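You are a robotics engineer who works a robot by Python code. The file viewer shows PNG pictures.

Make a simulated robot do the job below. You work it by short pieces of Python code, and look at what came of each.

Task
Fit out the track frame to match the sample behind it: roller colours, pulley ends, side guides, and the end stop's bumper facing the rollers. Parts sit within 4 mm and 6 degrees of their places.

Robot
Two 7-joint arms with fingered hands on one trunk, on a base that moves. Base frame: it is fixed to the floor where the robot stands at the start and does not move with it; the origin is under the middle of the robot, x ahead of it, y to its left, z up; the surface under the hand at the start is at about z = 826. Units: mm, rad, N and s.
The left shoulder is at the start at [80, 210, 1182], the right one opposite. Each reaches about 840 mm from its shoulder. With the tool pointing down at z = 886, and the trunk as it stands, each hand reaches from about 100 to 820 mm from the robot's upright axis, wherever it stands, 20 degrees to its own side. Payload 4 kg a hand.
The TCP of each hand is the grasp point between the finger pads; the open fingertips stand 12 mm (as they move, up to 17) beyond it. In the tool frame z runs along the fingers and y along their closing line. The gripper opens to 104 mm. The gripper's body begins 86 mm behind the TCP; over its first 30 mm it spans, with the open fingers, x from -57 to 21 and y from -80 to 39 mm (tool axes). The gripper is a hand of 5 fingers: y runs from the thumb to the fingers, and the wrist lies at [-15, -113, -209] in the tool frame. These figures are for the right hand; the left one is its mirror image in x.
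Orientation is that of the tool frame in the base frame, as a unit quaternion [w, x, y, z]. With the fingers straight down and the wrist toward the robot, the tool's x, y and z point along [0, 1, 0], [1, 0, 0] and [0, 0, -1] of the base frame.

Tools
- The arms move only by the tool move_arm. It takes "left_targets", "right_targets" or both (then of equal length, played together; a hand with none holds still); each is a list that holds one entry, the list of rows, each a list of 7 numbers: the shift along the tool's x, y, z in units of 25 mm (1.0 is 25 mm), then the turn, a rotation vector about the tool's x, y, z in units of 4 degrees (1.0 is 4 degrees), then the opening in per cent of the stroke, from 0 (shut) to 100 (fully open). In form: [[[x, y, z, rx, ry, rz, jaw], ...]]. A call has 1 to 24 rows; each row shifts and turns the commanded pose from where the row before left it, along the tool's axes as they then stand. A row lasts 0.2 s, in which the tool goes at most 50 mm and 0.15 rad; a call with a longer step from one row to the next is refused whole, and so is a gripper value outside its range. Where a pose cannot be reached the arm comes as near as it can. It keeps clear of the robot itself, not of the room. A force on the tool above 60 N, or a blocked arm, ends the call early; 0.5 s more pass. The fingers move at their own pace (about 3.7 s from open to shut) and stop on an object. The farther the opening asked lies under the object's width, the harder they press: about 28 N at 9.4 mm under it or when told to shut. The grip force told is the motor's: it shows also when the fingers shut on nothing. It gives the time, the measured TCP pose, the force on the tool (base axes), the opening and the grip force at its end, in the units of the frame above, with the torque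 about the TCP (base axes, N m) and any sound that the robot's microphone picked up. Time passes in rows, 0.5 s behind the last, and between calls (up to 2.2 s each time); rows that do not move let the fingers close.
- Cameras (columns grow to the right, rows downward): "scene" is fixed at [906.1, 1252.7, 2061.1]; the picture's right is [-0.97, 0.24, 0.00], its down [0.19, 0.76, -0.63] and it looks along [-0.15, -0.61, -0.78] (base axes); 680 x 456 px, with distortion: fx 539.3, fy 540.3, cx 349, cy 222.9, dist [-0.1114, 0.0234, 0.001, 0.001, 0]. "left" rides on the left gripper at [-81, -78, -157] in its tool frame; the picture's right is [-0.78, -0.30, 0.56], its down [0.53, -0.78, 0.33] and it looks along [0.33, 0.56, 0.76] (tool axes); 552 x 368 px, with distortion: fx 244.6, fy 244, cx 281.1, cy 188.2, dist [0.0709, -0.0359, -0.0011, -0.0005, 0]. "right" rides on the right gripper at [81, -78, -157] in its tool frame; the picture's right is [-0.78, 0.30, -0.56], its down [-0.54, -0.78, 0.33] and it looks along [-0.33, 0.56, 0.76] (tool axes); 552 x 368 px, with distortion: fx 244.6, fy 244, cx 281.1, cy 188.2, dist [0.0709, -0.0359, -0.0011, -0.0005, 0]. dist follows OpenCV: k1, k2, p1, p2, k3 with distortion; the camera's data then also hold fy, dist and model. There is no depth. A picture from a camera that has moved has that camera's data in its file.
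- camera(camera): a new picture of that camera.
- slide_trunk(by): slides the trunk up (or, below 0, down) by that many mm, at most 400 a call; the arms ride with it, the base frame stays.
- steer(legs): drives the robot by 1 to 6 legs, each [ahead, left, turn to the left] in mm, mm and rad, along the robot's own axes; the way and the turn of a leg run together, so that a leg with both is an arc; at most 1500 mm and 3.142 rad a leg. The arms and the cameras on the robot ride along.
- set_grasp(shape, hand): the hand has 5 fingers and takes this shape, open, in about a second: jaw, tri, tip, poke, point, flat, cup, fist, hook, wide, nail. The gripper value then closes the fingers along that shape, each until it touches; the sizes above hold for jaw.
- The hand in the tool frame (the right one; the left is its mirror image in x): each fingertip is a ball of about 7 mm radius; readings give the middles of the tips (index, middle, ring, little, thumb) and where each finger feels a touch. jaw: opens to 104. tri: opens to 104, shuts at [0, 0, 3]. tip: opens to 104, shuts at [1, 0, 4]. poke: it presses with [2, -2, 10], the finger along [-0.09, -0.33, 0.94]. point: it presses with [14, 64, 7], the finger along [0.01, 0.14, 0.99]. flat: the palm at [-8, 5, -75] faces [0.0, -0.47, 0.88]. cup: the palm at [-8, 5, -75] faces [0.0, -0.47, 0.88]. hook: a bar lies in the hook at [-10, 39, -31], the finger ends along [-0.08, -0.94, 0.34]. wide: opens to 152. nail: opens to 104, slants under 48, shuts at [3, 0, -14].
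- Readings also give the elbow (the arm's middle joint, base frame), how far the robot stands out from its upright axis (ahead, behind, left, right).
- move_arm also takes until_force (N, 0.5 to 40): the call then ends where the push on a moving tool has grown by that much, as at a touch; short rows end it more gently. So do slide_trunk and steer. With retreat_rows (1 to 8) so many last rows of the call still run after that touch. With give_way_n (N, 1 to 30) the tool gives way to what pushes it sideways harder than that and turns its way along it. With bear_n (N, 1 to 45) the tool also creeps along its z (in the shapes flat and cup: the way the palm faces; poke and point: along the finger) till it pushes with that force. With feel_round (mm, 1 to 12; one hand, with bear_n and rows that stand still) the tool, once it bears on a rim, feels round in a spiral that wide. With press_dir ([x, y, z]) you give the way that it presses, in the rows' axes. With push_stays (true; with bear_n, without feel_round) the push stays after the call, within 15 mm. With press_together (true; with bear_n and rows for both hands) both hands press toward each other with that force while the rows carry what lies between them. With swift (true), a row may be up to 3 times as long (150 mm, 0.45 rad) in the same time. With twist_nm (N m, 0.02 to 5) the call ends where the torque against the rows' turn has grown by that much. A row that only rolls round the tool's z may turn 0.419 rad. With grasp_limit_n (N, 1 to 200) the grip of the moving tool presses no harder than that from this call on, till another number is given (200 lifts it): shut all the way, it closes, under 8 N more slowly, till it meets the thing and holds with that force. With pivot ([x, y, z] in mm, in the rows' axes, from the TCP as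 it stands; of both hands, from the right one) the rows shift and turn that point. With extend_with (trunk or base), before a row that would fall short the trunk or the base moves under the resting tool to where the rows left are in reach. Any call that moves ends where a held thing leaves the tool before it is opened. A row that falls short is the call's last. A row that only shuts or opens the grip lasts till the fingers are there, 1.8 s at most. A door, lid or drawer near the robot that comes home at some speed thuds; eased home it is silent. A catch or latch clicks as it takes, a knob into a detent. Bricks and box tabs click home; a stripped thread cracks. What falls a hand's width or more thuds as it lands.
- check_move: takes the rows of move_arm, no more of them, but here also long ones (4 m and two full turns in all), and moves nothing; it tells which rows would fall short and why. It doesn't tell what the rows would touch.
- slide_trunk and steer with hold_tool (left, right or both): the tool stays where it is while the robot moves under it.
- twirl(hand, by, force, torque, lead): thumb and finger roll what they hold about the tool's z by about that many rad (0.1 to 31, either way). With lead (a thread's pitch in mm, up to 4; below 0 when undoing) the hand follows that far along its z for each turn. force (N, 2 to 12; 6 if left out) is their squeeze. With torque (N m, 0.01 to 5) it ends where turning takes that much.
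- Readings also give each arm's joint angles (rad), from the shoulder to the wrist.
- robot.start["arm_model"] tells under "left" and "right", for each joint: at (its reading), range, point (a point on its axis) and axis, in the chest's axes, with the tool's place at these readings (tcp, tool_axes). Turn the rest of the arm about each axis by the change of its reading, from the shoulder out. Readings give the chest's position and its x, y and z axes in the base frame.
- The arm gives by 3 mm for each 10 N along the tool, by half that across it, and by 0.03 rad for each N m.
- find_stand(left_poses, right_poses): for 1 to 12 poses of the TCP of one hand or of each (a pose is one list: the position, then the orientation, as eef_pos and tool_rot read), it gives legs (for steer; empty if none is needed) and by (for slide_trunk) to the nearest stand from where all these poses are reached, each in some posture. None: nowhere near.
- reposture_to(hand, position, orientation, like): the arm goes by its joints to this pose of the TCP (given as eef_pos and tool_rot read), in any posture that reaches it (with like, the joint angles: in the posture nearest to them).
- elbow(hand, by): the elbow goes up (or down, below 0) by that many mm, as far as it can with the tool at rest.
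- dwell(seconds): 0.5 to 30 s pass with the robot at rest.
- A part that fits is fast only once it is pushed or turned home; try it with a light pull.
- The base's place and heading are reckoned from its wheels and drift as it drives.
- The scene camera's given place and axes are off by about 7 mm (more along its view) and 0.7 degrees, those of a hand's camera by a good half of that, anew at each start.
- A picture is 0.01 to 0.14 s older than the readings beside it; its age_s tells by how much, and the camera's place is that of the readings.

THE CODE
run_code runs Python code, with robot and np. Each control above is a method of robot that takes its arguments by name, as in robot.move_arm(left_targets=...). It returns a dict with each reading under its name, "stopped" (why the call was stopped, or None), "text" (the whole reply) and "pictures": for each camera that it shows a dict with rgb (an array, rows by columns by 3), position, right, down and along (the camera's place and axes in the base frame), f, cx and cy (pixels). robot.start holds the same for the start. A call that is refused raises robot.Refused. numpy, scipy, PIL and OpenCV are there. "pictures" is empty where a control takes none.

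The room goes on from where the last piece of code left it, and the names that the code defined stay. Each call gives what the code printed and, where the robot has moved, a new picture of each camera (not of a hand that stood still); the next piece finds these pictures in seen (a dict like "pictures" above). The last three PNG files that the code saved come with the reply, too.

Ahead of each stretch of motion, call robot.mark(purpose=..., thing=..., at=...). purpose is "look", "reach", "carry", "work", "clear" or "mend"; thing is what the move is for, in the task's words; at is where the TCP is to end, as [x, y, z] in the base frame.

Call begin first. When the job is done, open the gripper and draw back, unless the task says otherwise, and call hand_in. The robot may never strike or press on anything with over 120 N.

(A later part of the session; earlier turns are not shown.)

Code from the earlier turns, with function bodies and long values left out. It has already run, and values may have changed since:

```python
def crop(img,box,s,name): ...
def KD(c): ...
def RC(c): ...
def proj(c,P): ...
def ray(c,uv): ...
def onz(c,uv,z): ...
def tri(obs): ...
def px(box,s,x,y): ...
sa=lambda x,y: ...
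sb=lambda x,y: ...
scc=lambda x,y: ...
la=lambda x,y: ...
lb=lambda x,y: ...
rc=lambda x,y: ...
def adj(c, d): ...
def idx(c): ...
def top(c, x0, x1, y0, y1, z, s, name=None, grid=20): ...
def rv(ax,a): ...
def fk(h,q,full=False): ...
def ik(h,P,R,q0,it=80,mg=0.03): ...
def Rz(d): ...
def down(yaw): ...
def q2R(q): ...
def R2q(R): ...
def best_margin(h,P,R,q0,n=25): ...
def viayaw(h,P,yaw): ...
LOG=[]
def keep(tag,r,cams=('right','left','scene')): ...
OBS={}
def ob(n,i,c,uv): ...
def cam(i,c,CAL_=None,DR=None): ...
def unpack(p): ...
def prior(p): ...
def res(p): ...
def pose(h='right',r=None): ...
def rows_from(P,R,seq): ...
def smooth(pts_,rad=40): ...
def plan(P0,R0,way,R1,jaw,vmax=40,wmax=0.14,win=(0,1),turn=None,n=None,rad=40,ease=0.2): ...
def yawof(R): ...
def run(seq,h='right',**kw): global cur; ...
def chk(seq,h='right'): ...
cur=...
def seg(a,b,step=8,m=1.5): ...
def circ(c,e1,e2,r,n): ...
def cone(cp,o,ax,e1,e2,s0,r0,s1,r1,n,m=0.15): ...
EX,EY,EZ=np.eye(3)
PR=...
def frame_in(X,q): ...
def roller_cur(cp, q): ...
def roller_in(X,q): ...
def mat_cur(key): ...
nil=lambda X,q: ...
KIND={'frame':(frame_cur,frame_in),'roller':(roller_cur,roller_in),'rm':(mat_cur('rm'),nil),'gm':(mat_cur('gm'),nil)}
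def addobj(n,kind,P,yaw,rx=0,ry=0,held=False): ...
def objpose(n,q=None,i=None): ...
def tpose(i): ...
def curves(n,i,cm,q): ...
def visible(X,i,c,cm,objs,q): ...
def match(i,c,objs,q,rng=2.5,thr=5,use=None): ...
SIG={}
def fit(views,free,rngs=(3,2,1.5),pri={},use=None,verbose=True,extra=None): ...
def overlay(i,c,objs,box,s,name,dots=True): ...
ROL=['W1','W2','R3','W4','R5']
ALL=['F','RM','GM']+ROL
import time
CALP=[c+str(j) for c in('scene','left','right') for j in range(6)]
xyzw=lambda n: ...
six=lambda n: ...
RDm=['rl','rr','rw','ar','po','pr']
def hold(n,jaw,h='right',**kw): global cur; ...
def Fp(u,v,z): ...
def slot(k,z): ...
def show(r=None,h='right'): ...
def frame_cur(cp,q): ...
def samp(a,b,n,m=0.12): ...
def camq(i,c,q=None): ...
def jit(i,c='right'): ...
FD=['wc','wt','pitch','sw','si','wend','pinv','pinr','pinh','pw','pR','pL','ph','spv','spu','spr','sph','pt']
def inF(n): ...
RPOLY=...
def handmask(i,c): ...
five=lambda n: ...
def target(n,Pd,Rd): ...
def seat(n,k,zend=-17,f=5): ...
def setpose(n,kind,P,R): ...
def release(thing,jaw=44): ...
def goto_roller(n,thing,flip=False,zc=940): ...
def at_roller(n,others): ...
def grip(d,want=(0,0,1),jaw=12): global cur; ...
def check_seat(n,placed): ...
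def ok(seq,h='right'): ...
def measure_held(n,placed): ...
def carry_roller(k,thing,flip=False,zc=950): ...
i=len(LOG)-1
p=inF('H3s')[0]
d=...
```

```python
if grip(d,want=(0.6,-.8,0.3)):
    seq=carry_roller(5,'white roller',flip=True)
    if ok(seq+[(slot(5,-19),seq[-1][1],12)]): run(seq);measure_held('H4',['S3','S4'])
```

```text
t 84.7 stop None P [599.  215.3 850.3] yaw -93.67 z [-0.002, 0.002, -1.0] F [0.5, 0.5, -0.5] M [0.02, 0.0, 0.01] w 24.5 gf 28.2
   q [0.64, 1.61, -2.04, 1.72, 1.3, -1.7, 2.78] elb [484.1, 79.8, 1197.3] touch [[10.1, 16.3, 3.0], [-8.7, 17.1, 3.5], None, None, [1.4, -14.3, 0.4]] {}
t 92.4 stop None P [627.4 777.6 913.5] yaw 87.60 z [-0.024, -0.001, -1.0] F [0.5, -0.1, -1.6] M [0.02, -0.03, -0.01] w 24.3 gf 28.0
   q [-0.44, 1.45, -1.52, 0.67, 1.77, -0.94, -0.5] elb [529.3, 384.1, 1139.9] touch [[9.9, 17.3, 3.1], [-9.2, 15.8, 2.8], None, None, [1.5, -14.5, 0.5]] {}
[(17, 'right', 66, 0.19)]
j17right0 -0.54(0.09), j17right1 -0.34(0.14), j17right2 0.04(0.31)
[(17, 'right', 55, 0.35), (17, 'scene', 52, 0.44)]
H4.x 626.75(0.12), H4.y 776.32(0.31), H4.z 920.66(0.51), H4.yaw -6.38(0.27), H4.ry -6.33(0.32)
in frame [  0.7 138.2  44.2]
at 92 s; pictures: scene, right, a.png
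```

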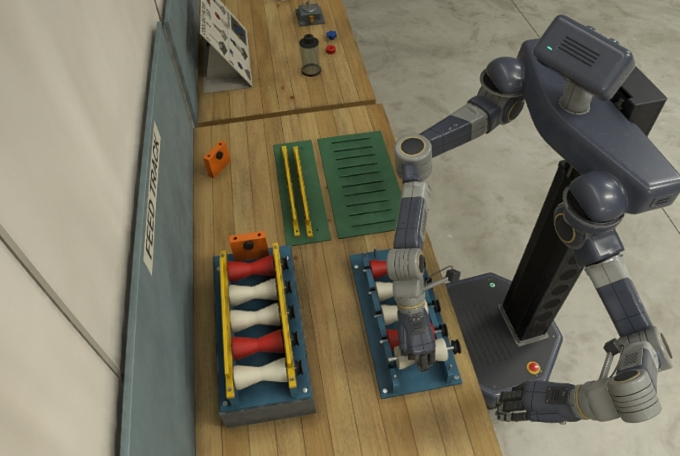

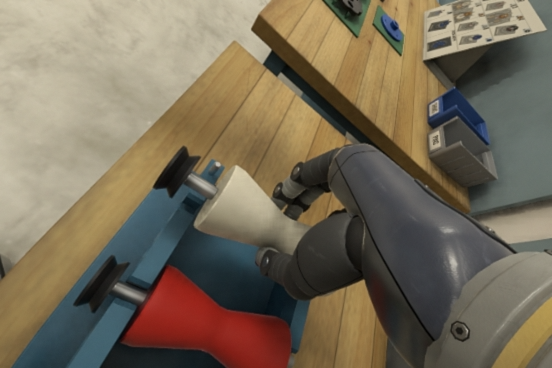

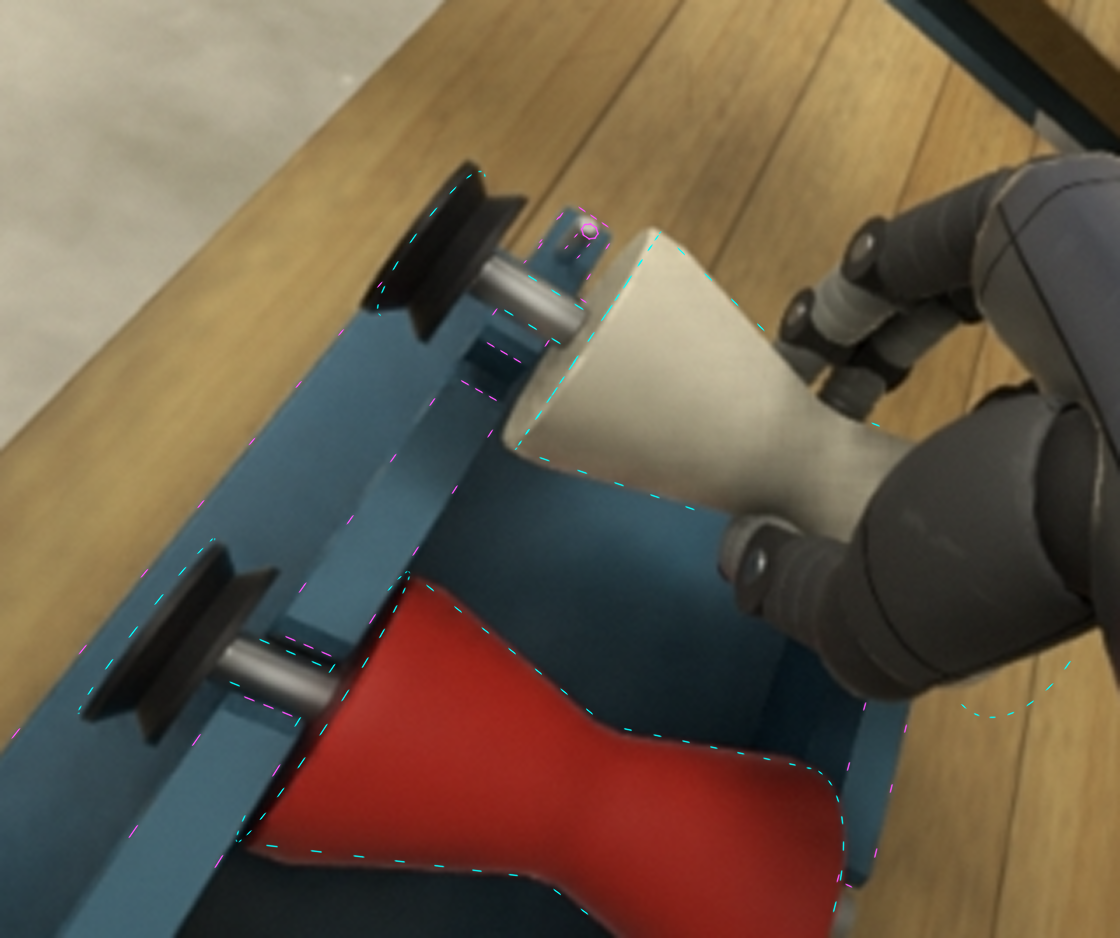

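```python
i=len(LOG)-1;P,R=pose();n='H4';o=['F',n,'S3','S4']
addobj(n,'roller',P+[-2,-0.5,0],yawof(R)-91,ry=0.3)
pri={n+'.z':(P[2]+.3,.7),n+'.ry':(0.2,.6)}
fit([(i,'right',o)],five(n),use=[n],rngs=(3,2,1.5),pri=pri)
fit([(i,'right',o),(i,'scene',o),(i,'left',o)],five(n),use=[n],rngs=(2,1.5))
print('in frame',inF(n)[0]);overlay(i,'right',o,(50,100,370,368),3.5,'a.png');overlay(i,'left',o,(270,0,470,170),5,'b.png')
```

```text
[(17, 'right', 53, 0.3)]
H4.x 624.42(0.10), H4.y 778.53(0.35), H4.z 913.86(0.50), H4.yaw -2.76(0.34), H4.ry 0.22(0.29)
[(17, 'right', 51, 0.22), (17, 'scene', 59, 0.37), (17, 'left', 52, 0.28)]
H4.x 624.51(0.09), H4.y 778.74(0.23), H4.z 913.48(0.38), H4.yaw -3.29(0.21), H4.ry -0.01(0.28)
in frame [ -1.7 140.5  37. ]
at 92 s; pictures: a.png, b.png
```

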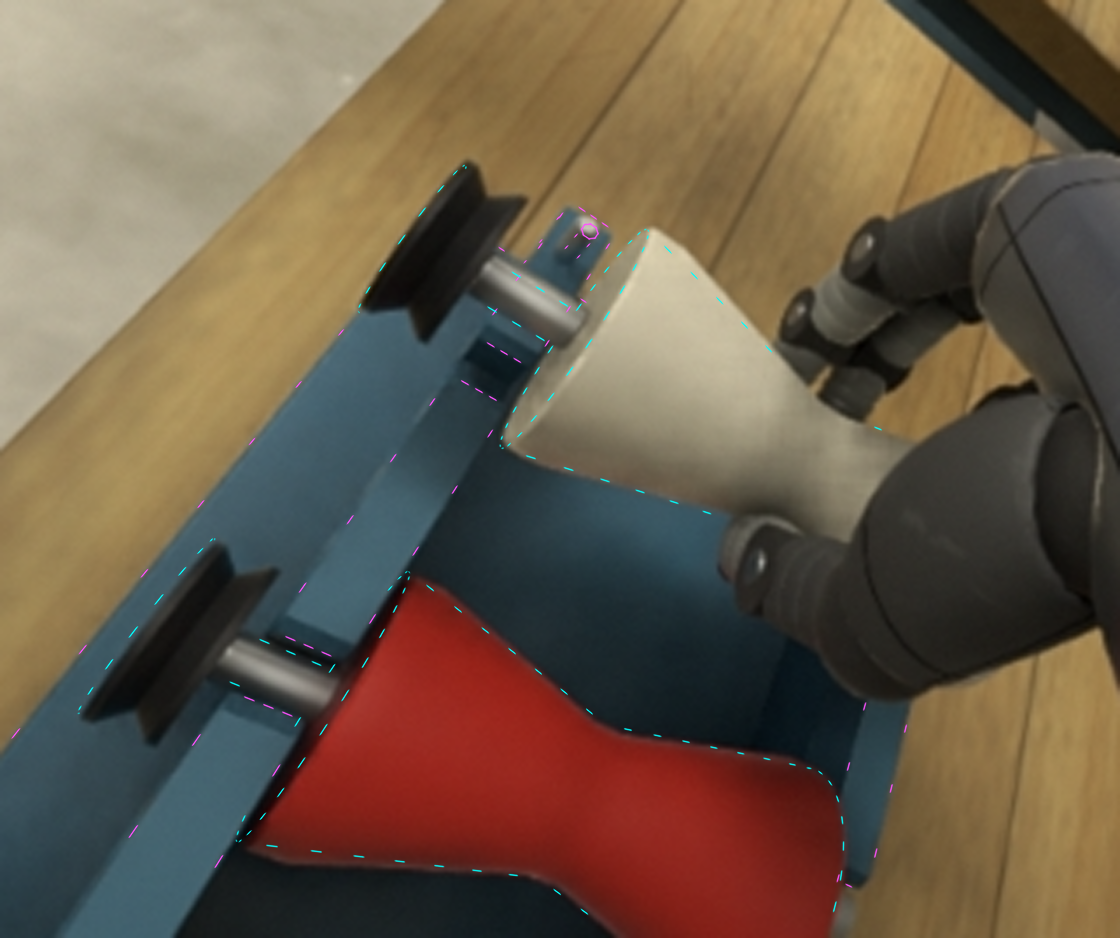

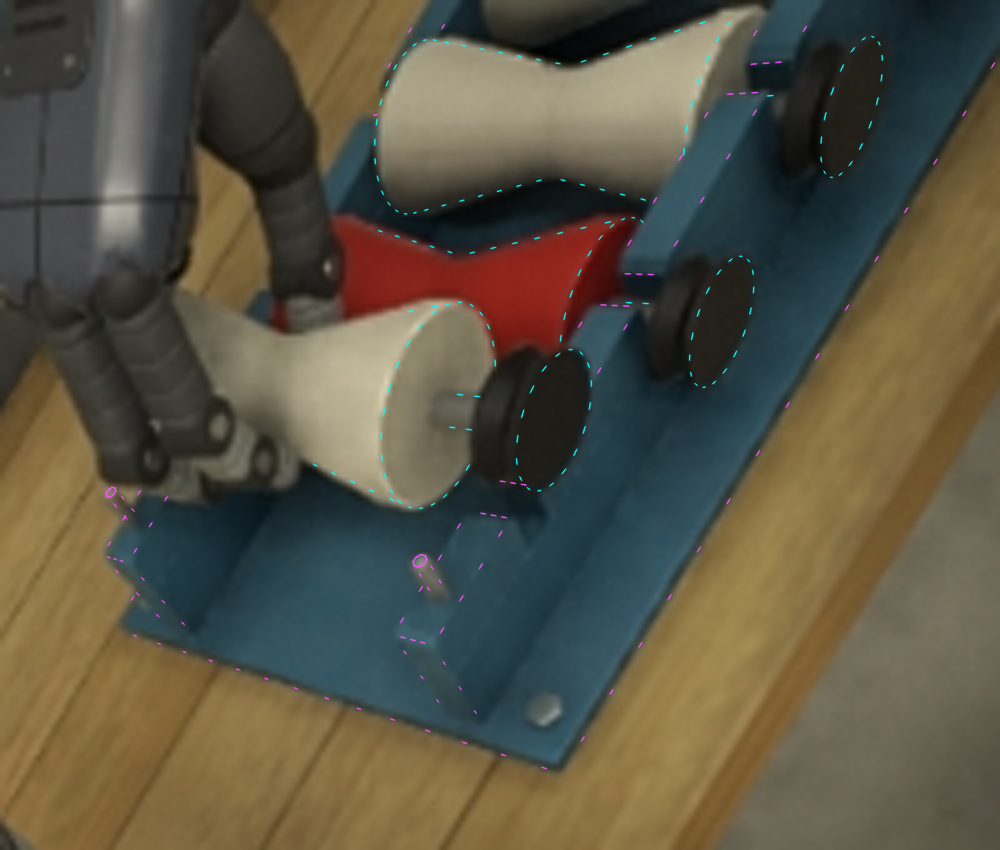

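```python
seat('H4',5,zend=-17)
e=keep('seat5',cur);i=len(LOG)-1;LOG[i]['poly']=RPOLY
addobj('S5','roller',slot(5,-14),PR['F.yaw']);o=['F','S5','S4']
fit([(i,'right',o)],jit(i),use=['F'],pri={k:(0,1) for k in jit(i)})
fit([(i,'right',o),(i,'left',o)],five('S5'),use=['S5'],rngs=(2,1.5));print(inF('S5')[0])
overlay(i,'right',o,(50,100,370,368),3.5,'a.png')
```

```text
t 96.2 stop stopped in row 14 (right hand): the force on the tool changed by as much as was asked; the commanded pose now lies on the row's line, as far along as the tool got P [626.3 779.9 863.4] yaw 87.14 z [-0.024, -0.003, -1.0] F [0.4, -1.3, -0.5] M [0.07, -0.06, -0.02] w 24.0 gf 28.4
   q [-0.48, 1.36, -1.52, 0.59, 1.77, -0.86, -0.57] elb [519.5, 387.2, 1117.6] touch [[9.9, 16.8, 2.5], [-9.3, 16.9, 2.3], None, None, [0.9, -15.4, 1.0]] {'stopped in row 14 (right hand)': "the force on the tool changed by as much as was asked; the commanded pose now lies on the row's line, as far along as the tool got"}
pred [ -3.  142.8 -13.1]
[(18, 'right', 66, 0.14)]
j18right0 -0.27(0.07), j18right1 0.67(0.10), j18right2 0.83(0.19)
[(18, 'right', 38, 0.14), (18, 'left', 37, 0.35)]
S5.x 626.01(0.12), S5.y 778.38(0.22), S5.z 861.80(0.55), S5.yaw -3.79(0.20), S5.ry -0.27(0.39)
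[ -0.2 140.3 -14.7]
at 96 s; pictures: scene, right, a.png
```

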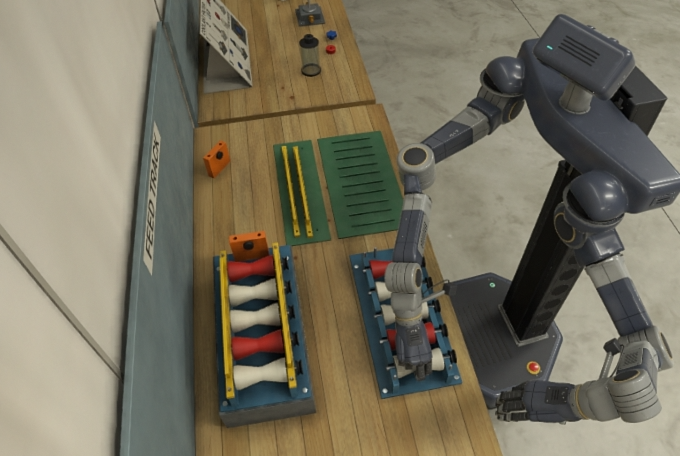

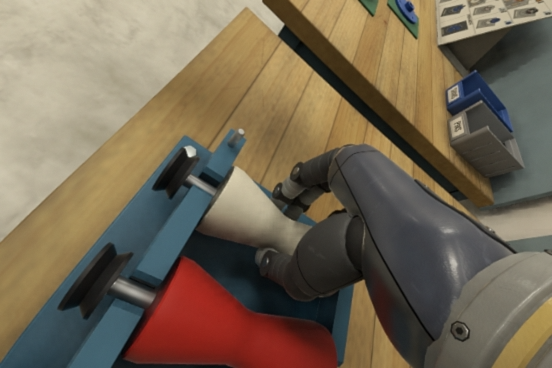

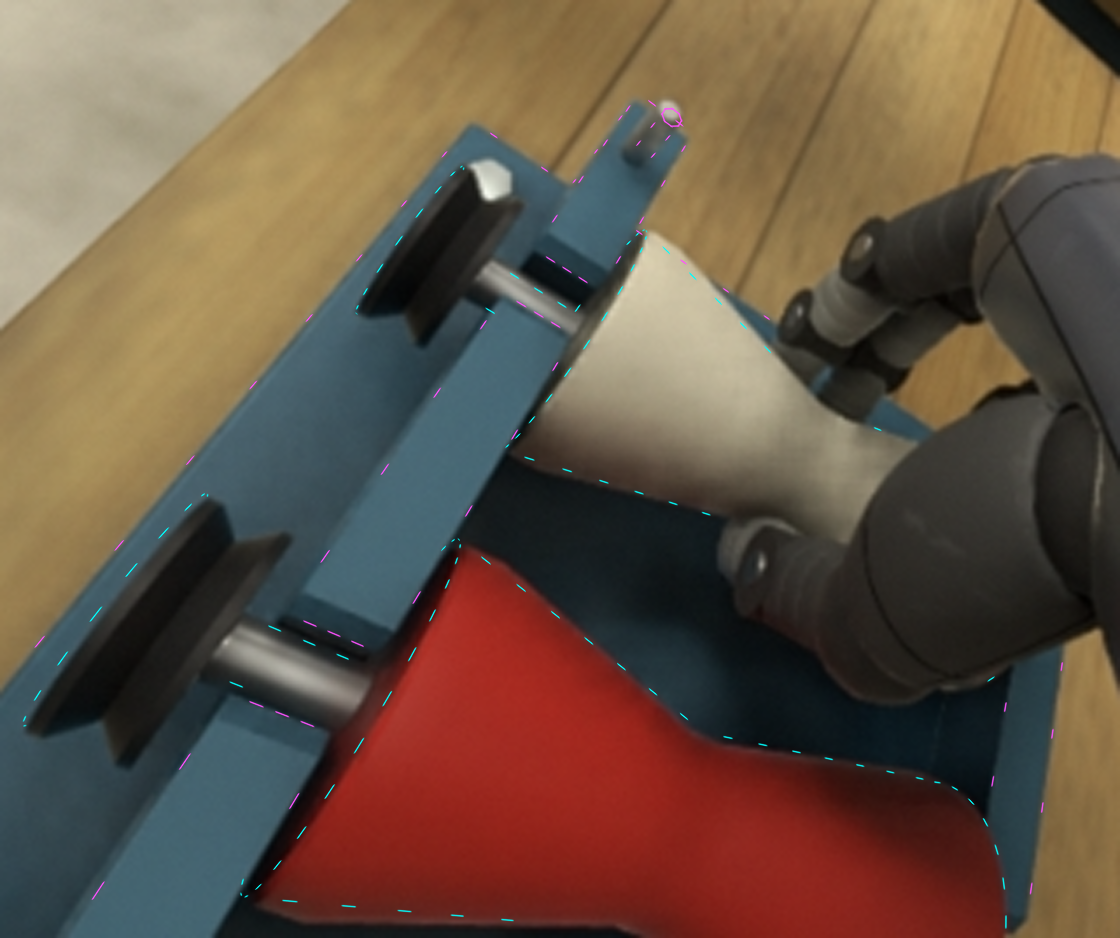

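```python
PR.update(gw=8.,gt=8.,gl=190.,gh=175.,ghr=4.,gwt=3.5,gwh=38.,gwl=150.,gwo=0.)
def box_edges(lo,hi,ns,bottom=True):
    o=[]
    for ax in range(3):
        a1,a2=(ax+1)%3,(ax+2)%3
        for s1 in(lo,hi):
            for s2 in(lo,hi):
                a=np.zeros(3);a[ax]=lo[ax];a[a1]=s1[a1];a[a2]=s2[a2];b=a.copy();b[ax]=hi[ax]
                if not bottom and ax!=2 and a[2]==lo[2]:continue
                o.append(samp(a,b,ns[ax],.02 if ns[ax]>10 else .2))
    return o
def guide_cur(cp,q):
    o=box_edges((-q['gw'],-q['gl'],0),(q['gw'],q['gl'],q['gt']),(4,48,2))
    o+=box_edges((q['gwo']-q['gwt'],-q['gwl'],q['gt']),(q['gwo']+q['gwt'],q['gwl'],q['gwh']),(2,36,4),False)
    o+=[circ((0,s*q['gh'],q['gt']),EX,EY,q['ghr'],12) for s in(-1,1)]
    return np.vstack(o)
def guide_in(X,q):
    x,y,z=X[...,0],np.abs(X[...,1]),X[...,2];e=.05
    return ((np.abs(x)<q['gw']-e)&(y<q['gl']-e)&(z>e)&(z<q['gt']-e))|((np.abs(x-q['gwo'])<q['gwt']-e)&(y<q['gwl']-e)&(z>e)&(z<q['gwh']-e))
KIND['guide']=(guide_cur,guide_in)
def retri(k): return tri([(camq(i,c),uv) for i,c,uv in OBS[k]])
for k in('g1holeL','g1holeR','g2holeL','g2holeR','stopH1','stopH2','S_h1','S_h2','S_pin'):print(k,*retri(k))
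for g in'12':
    a,b=retri('g%sholeL'%g)[0],retri('g%sholeR'%g)[0];c=(a+b)/2
    addobj('G'+g,'guide',(c[0],c[1],824),np.degrees(np.arctan2(-(a-b)[0],(a-b)[1])))
overlay(0,'right',['G1','G2'],(30,35,260,210),5,'a.png');overlay(2,'right',['G1','G2'],(310,270,410,368),8,'b.png');overlay(13,'right',['G1','G2'],(0,0,240,130),5,'c.png')
```

```text
g1holeL [794.1 305.9 831.9] [[-0.0, -0.0], [-0.3, -0.3], [0.0, 0.5], [-0.1, -0.1], [-0.3, -0.1]]
g1holeR [769.1 -43.  835.9] [[0.2, 0.2], [0.4, -0.2]]
g2holeL [829.2 294.5 832.3] [[-0.1, 0.1], [-0.2, -0.5], [-0.2, 0.5], [-0.2, 0.1], [-0.1, -0.2]]
g2holeR [805.9 -55.7 835. ] [[0.2, 0.2], [0.4, -0.1]]
stopH1 [1045.1  -12.2  900.9] [[-0.2, -0.2], [-0.4, 0.1]]
stopH2 [1004.9  -56.7  901. ] [[-0.2, -0.3], [-0.4, 0.1]]
S_h1 [932.3 412.7 998.2] [[0.0, 0.0], [-0.0, -0.1]]
S_h2 [992.  409.3 999.1] [[0.0, -0.1], [-0.0, -0.3], [-0.5, -0.0]]
S_pin [898.3 445.3 982.6] [[-0.1, -0.3], [0.1, 0.1], [-0.4, -0.1]]
at 96 s; pictures: a.png, b.png, c.png
```

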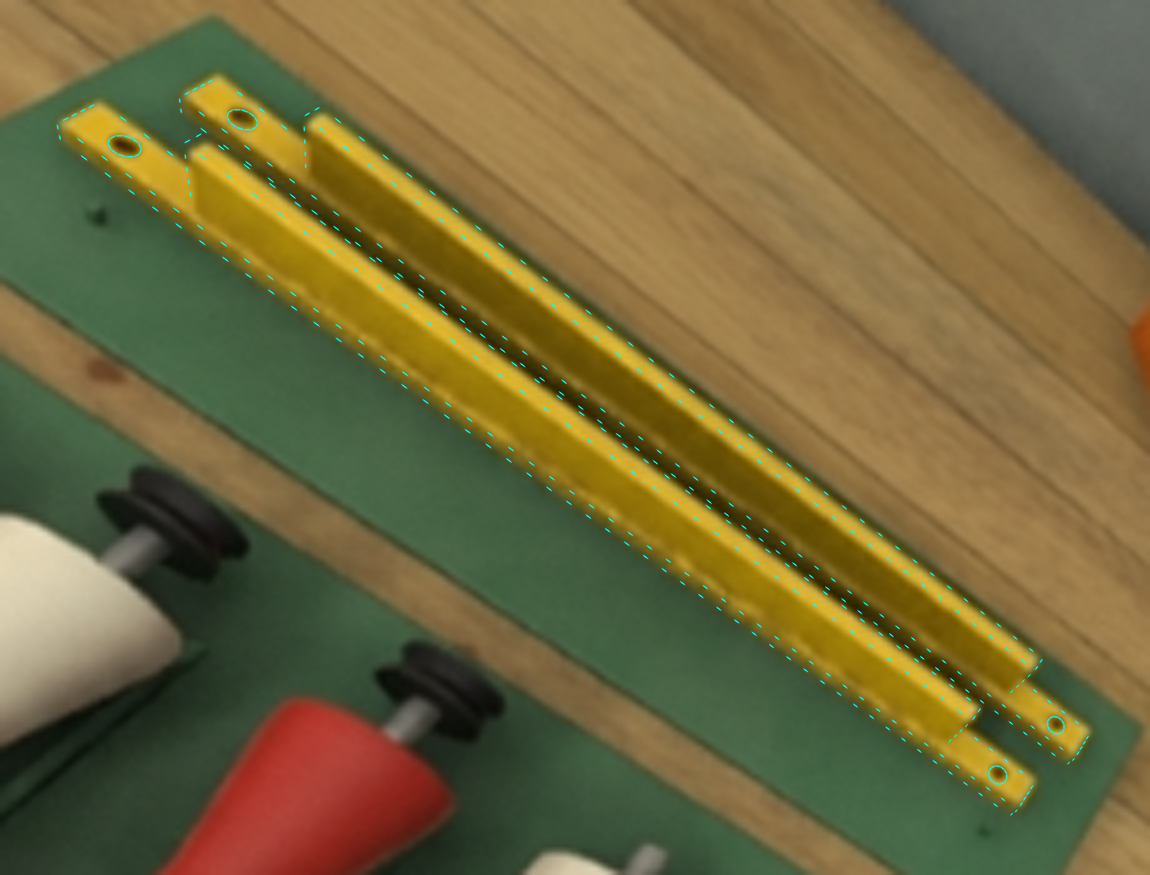

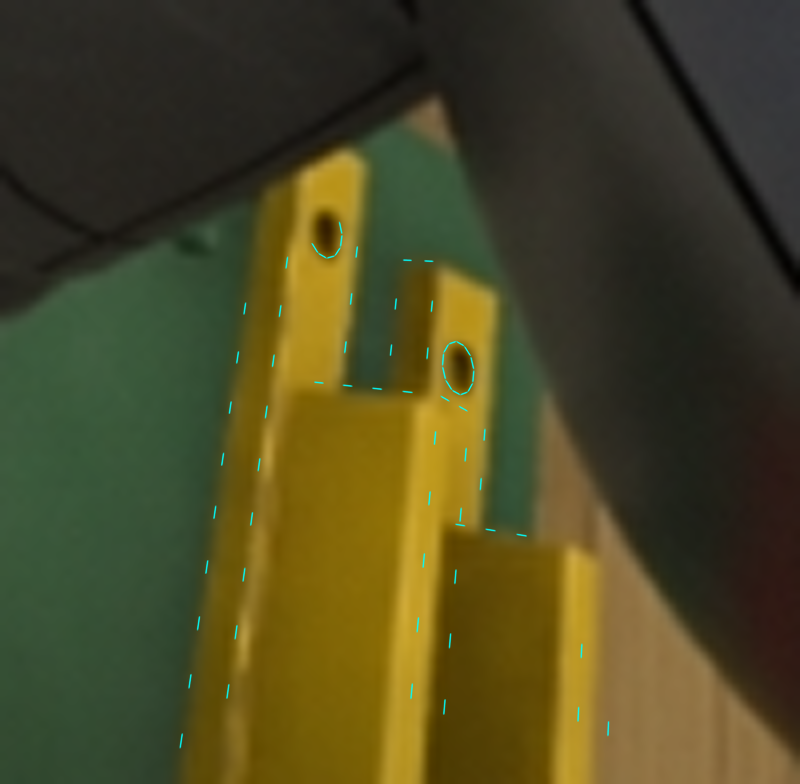

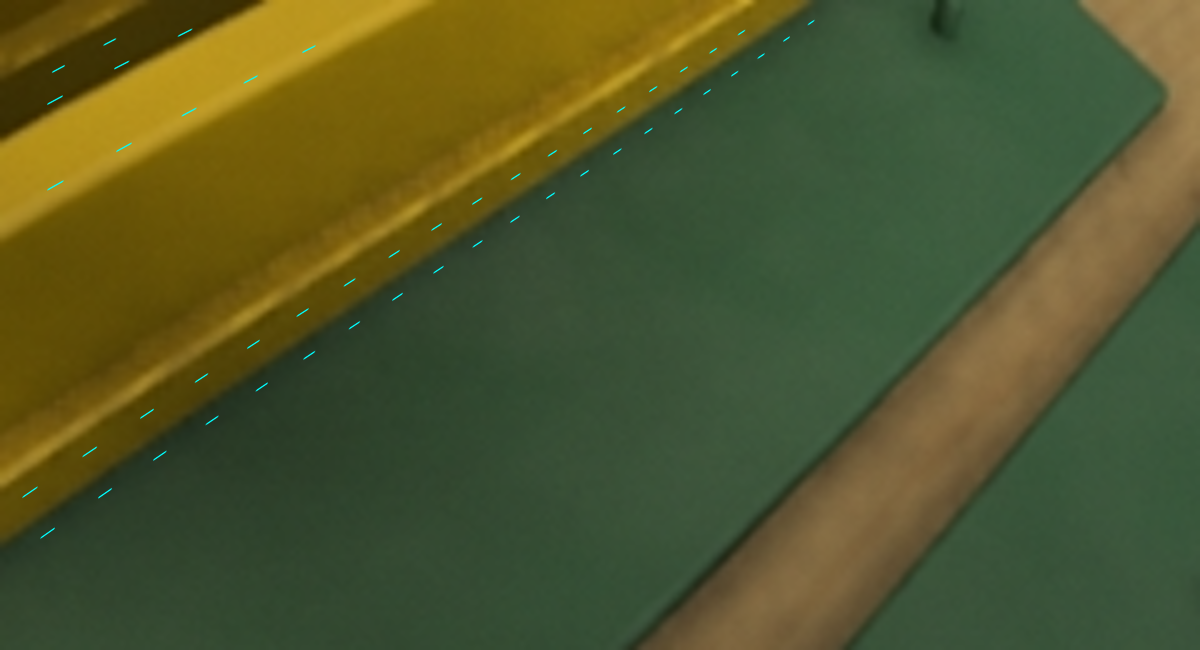

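```python
class Rec(dict):
    def __init__(s,d):super().__init__(d);s.used=set()
    def __getitem__(s,k):s.used.add(k);return dict.__getitem__(s,k)
    def get(s,k,d=None):s.used.add(k);return dict.get(s,k,d)
def fit(views,free,rngs=(3,2,1.5),pri={},use=None,verbose=True,extra=[],its=4,quiet=('j',)):
    free=list(dict.fromkeys(free));ix={k:j for j,k in enumerate(free)}
    pm=np.array([(pri.get(k) or SIG.get(k) or (PR[k],10))[0] for k in free]);ps=np.array([(pri.get(k) or SIG.get(k) or (0,10))[1] for k in free])
    for rng in rngs:
        B=[]
        for v in views:
            i,c,o=v[:3];u=[n for n in (v[3] if len(v)>3 else o) if use is None or n in use]
            if not u:continue
            for n,ii,uv,nn,w in match(i,c,o,PR,rng,use=u):
                def f(q,i=i,c=c,n=n,ii=ii,uv=uv,nn=nn,w=w):
                    cm=camq(i,c,q);return ((proj(cm,curves(n,i,cm,q)[0][ii])-uv)*nn).sum(1)*w/.35
                B.append(((i,c,n),f,True))
        B+=[(('x',j,''),f,False) for j,f in enumerate(extra)]
        lin=[]
        for key,f,rob in B:
            q=Rec(PR);r=np.atleast_1d(f(q));ks=[k for k in q.used if k in ix];q=dict(PR);J=np.zeros((len(r),len(ks)))
            for j,k in enumerate(ks):
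                q[k]=PR[k]+1e-3;J[:,j]=(f(q)-r)/1e-3;q[k]=PR[k]
            J[np.abs(J)>1e3]=0
            lin.append((r,J,[ix[k] for k in ks],rob))
        x=np.array([PR[k] for k in free]);dx=np.zeros(len(free))
        for it in range(12):
            Hh=np.diag(1/ps**2);g=(x-pm)/ps**2
            for r,J,js,rob in lin:
                rr=r+J@dx[js];sc=max(1,rng/1.5*(1-it/6)*2);w=.5/(1+(rr/sc)**2) if rob else np.ones(len(r))
                Hh[np.ix_(js,js)]+=J.T@(J*w[:,None]);g[js]+=J.T@(w*r)
            dx=-np.linalg.solve(Hh,g)
        PR.update(zip(free,(x+dx).tolist()))
    global COV;COV=(free,np.linalg.inv(Hh));sd=np.sqrt(np.diag(COV[1]))
    if verbose:
        print(' '.join('%s%s/%s:%d,%.2f'%(b[0][1][0] if b[2] else 'x',b[0][0],b[0][2],len(l[0]),np.median(np.abs(l[0]+l[1]@dx[l[2]]))*.35) for b,l in zip(B,lin)))
        print(', '.join('%s %.2f(%.2f)'%(k,PR[k],s) for k,s in zip(free,sd) if len(free)<40 or not k.startswith(quiet)))
def mat_cur(key):
    def f(cp,q):
        a,b=q[key+'a'],q[key+'b'];c=np.array([(-a,-b,0),(a,-b,0),(a,b,0),(-a,b,0)]);nr=[(0,-1,0),(1,0,0),(0,1,0),(-1,0,0)];o=[]
        for i in range(4):
            dz=np.array([0,0,-q['mt']]) if (cp-c[i])@nr[i]>0 else 0
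            o.append(samp(c[i]+dz,c[(i+1)%4]+dz,10 if i%2==0 else 20,.03))
        return np.vstack(o)
    return f
KIND['rm']=(mat_cur('rm'),nil);KIND['gm']=(mat_cur('gm'),nil);PR.update({'mt':2.,'RM.z':821.,'GM.z':821.})
def jit(i,c='right'):
    ks=['j%d%s%d'%(i,c,k) for k in range(3)]
    for k in ks:PR.setdefault(k,0.);SIG[k]=(0,.6)
    return ks
PR.update(gw=7,ghr=3.2,gwh=34,gwt=3.5,gwl=149);PR['G1.z']=PR['G2.z']=825;PR['G1.x']+=1;PR['G2.x']+=1
G=['G1','G2'];SS=['S1','S2','S3','S4','S5']
for k,l in enumerate(LOG):print(k,l['tag'],end='; ')
VIEWS=[(0,'scene',ALL+G),(0,'right',['RM','GM']+ROL+G),(0,'left',ALL+G),(1,'left',['F']),(1,'right',['F','RM','GM']+G),(2,'right',['F','RM','R5','W4']+G),(2,'left',['F']),(3,'right',['F','RM','R5','W4']),(5,'right',['F','H5']),(6,'right',['F','H5s']),
(7,'right',['RM','W1','W2','R3','W4']),(8,'right',['F','H2','S1']),(9,'right',['F','H2s','S1']),(10,'right',['RM','W1','R3','W4']),(11,'right',['F','H1','S2']),(12,'right',['F','H1s','S2']),(13,'right',['RM','GM','R3','W4']+G),(14,'right',['F','H3','S3']),(15,'right',['F','H3s','S3']),(16,'right',['RM','GM','W4']+G),(17,'right',['F','H4','S4']),(18,'right',['F','S5','S4']),(16,'left',['F']+SS[:4]),(16,'scene',['F']+SS[:4])]
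GD=['gw','gt','gl','gh','ghr','gwt','gwh','gwl','gwo']
HH=['H5','H5s','H2','H2s','H1','H1s','H3','H3s','H4']
fit(VIEWS,sum([xyzw(n) for n in G],[])+GD,use=G,rngs=(4,3,2),pri={k:(PR[k],1) for k in GD})
free=CALP+['d0x','d0y','d0a','mt']+sum([xyzw(n) for n in ALL+G+SS],[])+FD+RDm+GD+['rma','rmb','gma','gmb']+sum([five(n) for n in HH],[])+sum([jit(v[0],v[1]) for v in VIEWS if v[1]!='scene'],[])
t0=time.time();fit(VIEWS,free,rngs=(2.5,2,1.5,1.5));print(time.time()-t0)
overlay(0,'right',['G1','G2'],(30,35,260,210),5,'a.png');overlay(2,'right',['G1','G2'],(310,270,410,368),8,'b.png');overlay(13,'right',['G1','G2'],(0,0,240,130),5,'c.png')
```

```text
0 start; 1 stand; 2 hoverR5; 3 atR5; 4 gripR5; 5 overS1; 6 seat1; 7 atW2; 8 overH2; 9 seatH2; 10 atW1; 11 overH1; 12 seatH1; 13 atR3; 14 overH3; 15 seatH3; 16 atW4; 17 overH4; 18 seat5; s0/G1:190,0.19 s0/G2:189,0.23 r0/G1:224,0.16 r0/G2:225,0.17 l0/G1:56,0.30 l0/G2:6,0.33 r1/G1:138,0.28 r1/G2:140,0.26 r2/G1:42,0.20 r2/G2:29,0.25 r13/G1:45,0.41 r13/G2:6,0.17 r16/G1:42,1.70 r16/G2:8,1.55
G1.x 782.44(0.12), G1.y 131.32(0.14), G1.z 824.09(0.21), G1.yaw -3.79(0.03), G2.x 818.20(0.13), G2.y 119.75(0.14), G2.z 824.31(0.22), G2.yaw -3.77(0.03), gw 7.17(0.10), gt 7.72(0.16), gl 189.78(0.17), gh 174.89(0.16), ghr 3.21(0.11), gwt 4.21(0.06), gwh 34.69(0.25), gwl 149.06(0.18), gwo -0.39(0.15)
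s0/F:336,0.13 s0/RM:56,0.15 s0/GM:59,0.12 s0/W1:92,0.21 s0/W2:92,0.29 s0/R3:96,0.27 s0/W4:99,0.30 s0/R5:89,0.29 s0/G1:182,0.19 s0/G2:179,0.20 r0/RM:39,0.21 r0/GM:60,0.05 r0/W1:86,0.30 r0/W2:87,0.32 r0/R3:91,0.37 r0/W4:47,0.29 r0/R5:4,0.18 r0/G1:216,0.12 r0/G2:189,0.10 l0/F:3,0.13 l0/RM:31,0.07 l0/GM:9,0.31 l0/W1:44,0.38 l0/W2:91,0.32 l0/R3:89,0.37 l0/W4:90,0.37 l0/R5:70,0.32 l0/G1:56,0.07 l0/G2:6,0.11 l1/F:189,0.11 r1/F:85,0.12 r1/RM:9,0.22 r1/GM:27,0.13 r1/G1:137,0.13 r1/G2:140,0.24 r2/F:229,0.13 r2/RM:18,0.05 r2/R5:64,0.32 r2/W4:63,0.39 r2/G1:41,0.07 r2/G2:29,0.17 l2/F:47,0.06 r3/F:177,0.20 r3/RM:13,0.14 r3/R5:51,0.45 r3/W4:44,0.52 r5/F:246,0.18 r5/H5:55,0.15 r6/F:234,0.14 r6/H5s:41,0.14 r7/RM:34,0.09 r7/W1:50,0.24 r7/W2:53,0.46 r7/R3:45,0.52 r7/W4:60,0.41 r8/F:162,0.11 r8/H2:54,0.12 r8/S1:52,0.29 r9/F:164,0.13 r9/H2s:43,0.12 r9/S1:43,0.21 r10/RM:41,0.09 r10/W1:48,0.27 r10/R3:62,0.39 r10/W4:74,0.34 r11/F:111,0.23 r11/H1:54,0.19 r11/S2:59,0.23 r12/F:133,0.16 r12/H1s:40,0.15 r12/S2:43,0.19 r13/RM:27,0.16 r13/GM:15,0.15 r13/R3:46,0.31 r13/W4:48,0.35 r13/G1:45,0.09 r13/G2:6,0.21 r14/F:87,0.11 r14/H3:57,0.18 r14/S3:53,0.28 r15/F:89,0.13 r15/H3s:49,0.25 r15/S3:48,0.18 r16/RM:34,0.10 r16/GM:16,0.06 r16/W4:45,0.28 r16/G1:48,0.07 r16/G2:7,0.11 r17/F:63,0.24 r17/H4:53,0.16 r17/S4:58,0.27 r18/F:68,0.12 r18/S5:39,0.14 r18/S4:46,0.24 l16/F:32,0.08 l16/S3:20,0.18 l16/S4:18,0.12 s16/F:325,0.16 s16/S1:74,0.23 s16/S2:77,0.25 s16/S3:75,0.21 s16/S4:72,0.23
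scene0 4.20(1.59), scene1 7.18(1.63), scene2 -3.01(1.50), scene3 0.02(0.05), scene4 -0.46(0.06), scene5 0.36(0.05), left0 1.74(0.99), left1 0.12(0.73), left2 -0.06(1.12), left3 -0.33(0.06), left4 -0.04(0.07), left5 0.01(0.04), right0 1.47(0.76), right1 -1.00(0.50), right2 -0.02(1.02), right3 -0.50(0.02), right4 0.02(0.02), right5 -0.09(0.03), d0x 2.02(0.58), d0y 4.45(0.55), d0a 0.44(0.03), mt 4.12(0.43), F.x 617.94(0.25), F.y 638.83(0.25), F.z 876.37(1.33), F.yaw -3.76(0.03), RM.x 594.43(0.25), RM.y 134.19(0.27), RM.z 821.90(1.34), RM.yaw -3.77(0.04), GM.x 788.97(0.31), GM.y 121.71(0.35), GM.z 821.57(1.37), GM.yaw -3.78(0.05), W1.x 583.70(0.32), W1.y -24.79(0.32), W1.z 848.42(1.34), W1.yaw -3.66(0.08), W2.x 588.92(0.29), W2.y 53.55(0.29), W2.z 848.89(1.34), W2.yaw -3.67(0.10), R3.x 594.38(0.25), R3.y 133.40(0.26), R3.z 848.70(1.34), R3.yaw 176.28(0.09), W4.x 599.74(0.22), W4.y 214.92(0.23), W4.z 848.76(1.33), W4.yaw 176.11(0.06), R5.x 604.80(0.22), R5.y 293.25(0.25), R5.z 849.02(1.35), R5.yaw -3.68(0.12), G1.x 782.44(0.30), G1.y 131.34(0.31), G1.z 823.92(1.35), G1.yaw -3.86(0.04), G2.x 818.38(0.32), G2.y 119.73(0.33), G2.z 824.04(1.35), G2.yaw -3.80(0.05), S1.x 608.83(0.22), S1.y 499.20(0.24), S1.z 861.39(1.34), S1.yaw -3.21(0.10), S2.x 612.58(0.23), S2.y 569.17(0.25), S2.z 861.67(1.34), S2.yaw -3.68(0.09), S3.x 617.16(0.26), S3.y 638.59(0.27), S3.z 861.37(1.34), S3.yaw -3.64(0.08), S4.x 623.16(0.28), S4.y 708.11(0.29), S4.z 861.20(1.34), S4.yaw -3.25(0.10), S5.x 627.02(0.32), S5.y 779.09(0.38), S5.z 861.20(1.41), S5.yaw -3.81(0.18), wc 65.07(0.05), wt 14.04(0.04), pitch 69.99(0.06), sw 14.11(0.21), si 10.88(0.06), wend 189.78(0.17), pinv 174.71(0.14), pinr 2.14(0.04), pinh 18.66(0.09), pw 100.01(0.08), pR -224.68(0.18), pL 194.83(0.22), ph 52.45(0.18), spv -205.51(0.17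), spu 29.84(0.09), spr 3.32(0.05), sph 43.19(0.26), pt 5.81(0.33), rl 56.08(0.05), rr 26.20(0.05), rw 15.01(0.05), ar 4.66(0.04), po 90.50(0.08), pr 16.63(0.07), gw 7.27(0.12), gt 8.24(0.10), gl 189.77(0.21), gh 174.87(0.20), ghr 3.15(0.11), gwt 4.10(0.05), gwh 34.74(0.23), gwl 149.13(0.21), gwo -0.03(0.16), rma 109.67(0.09), rmb 214.92(0.19), gma 64.89(0.14), gmb 214.66(0.27), H5.x 610.03(0.24), H5.y 500.40(0.29), H5.z 909.51(1.40), H5.yaw -5.48(0.17), H5.ry -2.26(0.21), H5s.x 609.13(0.24), H5s.y 499.20(0.29), H5s.z 861.26(1.43), H5s.yaw -3.66(0.18), H5s.ry -0.25(0.32), H2.x 614.92(0.25), H2.y 568.14(0.30), H2.z 907.97(1.40), H2.yaw -5.37(0.16), H2.ry -1.78(0.20), H2s.x 612.82(0.25), H2s.y 569.13(0.29), H2s.z 861.56(1.38), H2s.yaw -3.42(0.15), H2s.ry -0.19(0.27), H1.x 618.12(0.27), H1.y 636.17(0.33), H1.z 913.19(1.40), H1.yaw -2.14(0.19), H1.ry -0.32(0.20), H1s.x 617.28(0.28), H1s.y 639.28(0.31), H1s.z 861.43(1.42), H1s.yaw -3.74(0.18), H1s.ry -0.15(0.31), H3.x 622.55(0.29), H3.y 712.32(0.33), H3.z 911.52(1.39), H3.yaw -5.66(0.16), H3.ry 0.02(0.21), H3s.x 623.37(0.29), H3s.y 708.72(0.32), H3s.z 861.37(1.38), H3s.yaw -3.38(0.17), H3s.ry -0.16(0.25), H4.x 625.31(0.32), H4.y 779.38(0.43), H4.z 913.33(1.44), H4.yaw -3.73(0.20), H4.ry 0.11(0.21)
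10.23054027557373
at 96 s; pictures: a.png, b.png, c.png
```

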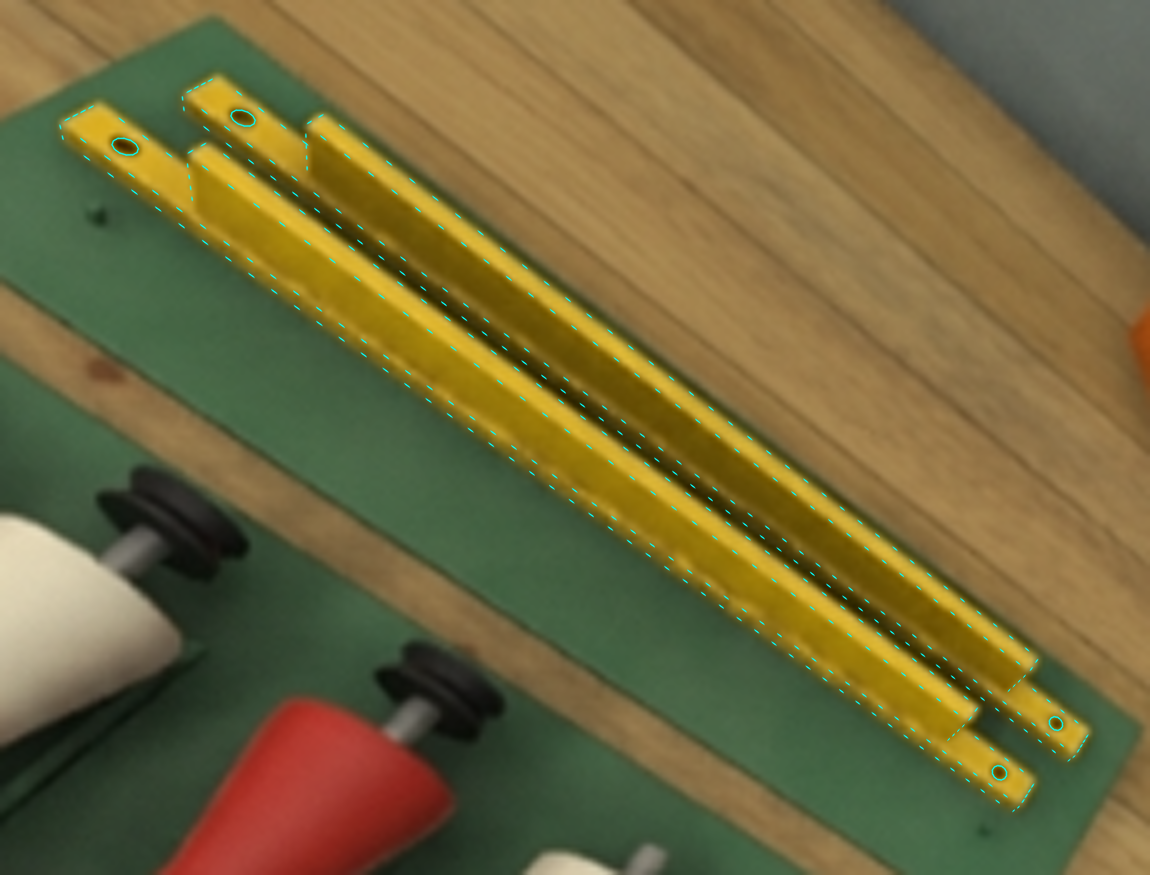

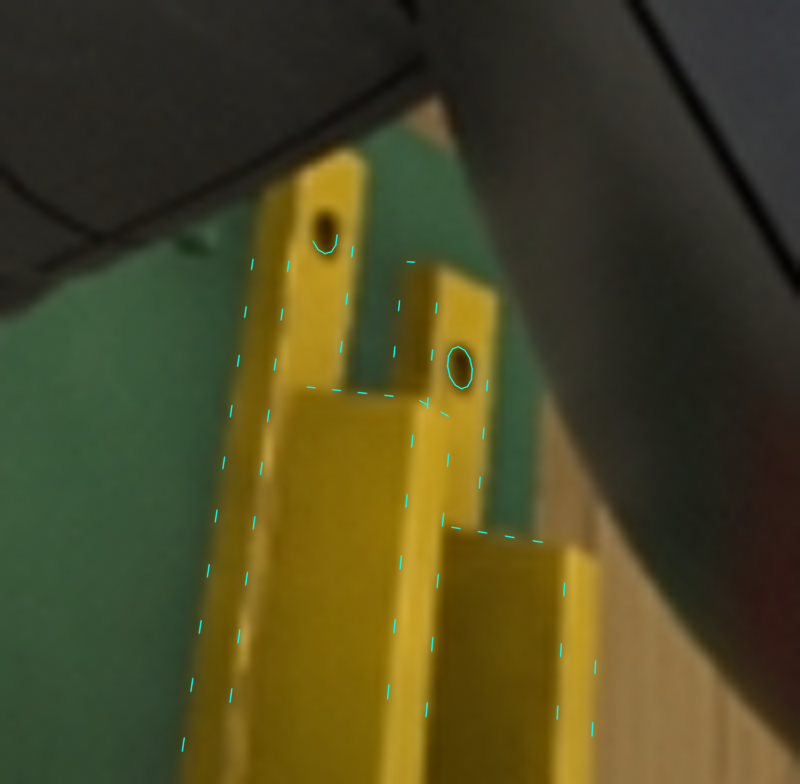

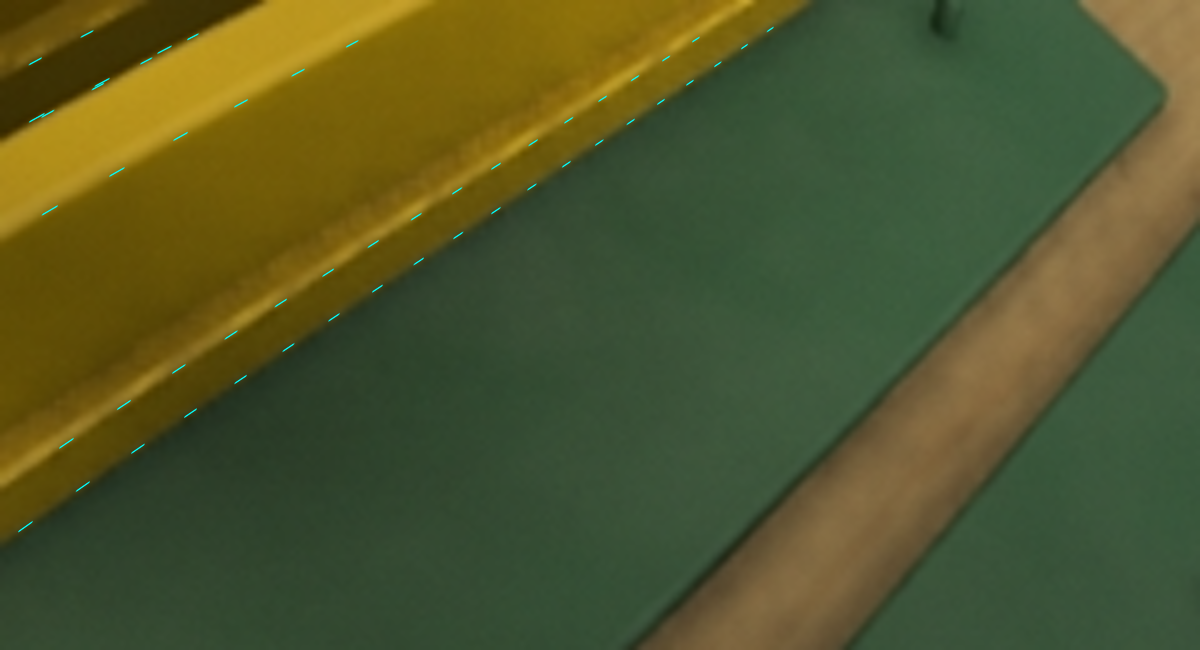

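```python
i=17;P,R=tpose(i)
for n,a,b in[('iPIP',(863,245),(220,425)),('iDIP',(797,320),(265,460)),('thIP',(760,563),(328,268))]:
    X,er=tri([(camq(i,'right'),px((50,100),3.5,*a)),(camq(i,'left'),px((270,0),5,*b))]);print(n,R.T@(X-P),er)
print(LOG[i]['r']['right_fingertips'])
# where will the guide's ends be in the right camera
cm=camq(i,'right')
for off in(0,20,-20):
    print(off,[proj(cm,P+R@np.array([s*175+off,0,18]))[0] for s in(1,-1)])
crop(LOG[17]['pics']['left']['rgb'],(200,0,420,140),5,'a.png')
print([ (k,round(PR[k],1)) for k in PR if k.startswith('j')])
```

```text
iPIP [ 21.5  36.5 -33.9] [[-0.5, 0.0], [-0.2, -0.1]]
iDIP [18.  29.3 -8.1] [[-0.3, 0.0], [-0.2, -0.0]]
thIP [ 10.6 -26.8 -16.9] [[-0.1, 0.0], [-0.1, -0.0]]
[[8.5, 21.3, 3.6], [-8.6, 21.8, 3.0], [-25.0, -4.5, -64.5], [-36.7, -5.8, -71.1], [1.2, -18.4, 1.8]]
0 [array([ 23.6, 100.7]), array([397.7, 317.6])]
20 [array([-14. ,  78.1]), array([385.4, 310.3])]
-20 [array([ 60.8, 122.4]), array([409.4, 324.6])]
[('j0right0', -0.1), ('j0right1', 0.5), ('j0right2', -0.7), ('j0left0', 0.1), ('j0left1', -0.5), ('j0left2', 0.4), ('j1left0', -0.0), ('j1left1', -0.7), ('j1left2', 0.3), ('j1right0', 0.5), ('j1right1', 0.1), ('j1right2', 0.4), ('j2right0', 0.0), ('j2right1', -0.2), ('j2right2', 0.6), ('j2left0', 0.3), ('j2left1', 0.8), ('j2left2', -0.6), ('j3right0', 0.6), ('j3right1', -0.1), ('j3right2', -0.9), ('j5right0', 0.0), ('j5right1', -0.1), ('j5right2', -0.1), ('j6right0', -0.7), ('j6right1', 0.1), ('j6right2', -0.3), ('j8right0', -0.5), ('j8right1', 1.1), ('j8right2', -0.8), ('j9right0', 0.6), ('j9right1', 0.9), ('j9right2', 1.1), ('j11right0', 0.7), ('j11right1', -0.3), ('j11right2', 0.6), ('j12right0', -0.9), ('j12right1', -0.3), ('j12right2', -0.4), ('j14right0', 0.0), ('j14right1', -0.4), ('j14right2',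 0.2), ('j15right0', -0.9), ('j15right1', -1.4), ('j15right2', 0.7), ('j17right0', 0.1), ('j17right1', -0.3), ('j17right2', -0.3), ('j18right0', 0.4), ('j18right1', 0.7), ('j18right2', 0.5), ('j7right0', -0.3), ('j7right1', -0.2), ('j7right2', -0.2), ('j10right0', 0.8), ('j10right1', 0.1), ('j10right2', 0.4), ('j13right0', -0.1), ('j13right1', -0.2), ('j13right2', -0.4), ('j16right0', -0.8), ('j16right1', 0.2), ('j16right2', -0.4), ('j16left0', 0.3), ('j16left1', 0.2), ('j16left2', -0.1)]
at 96 s; pictures: a.png
```

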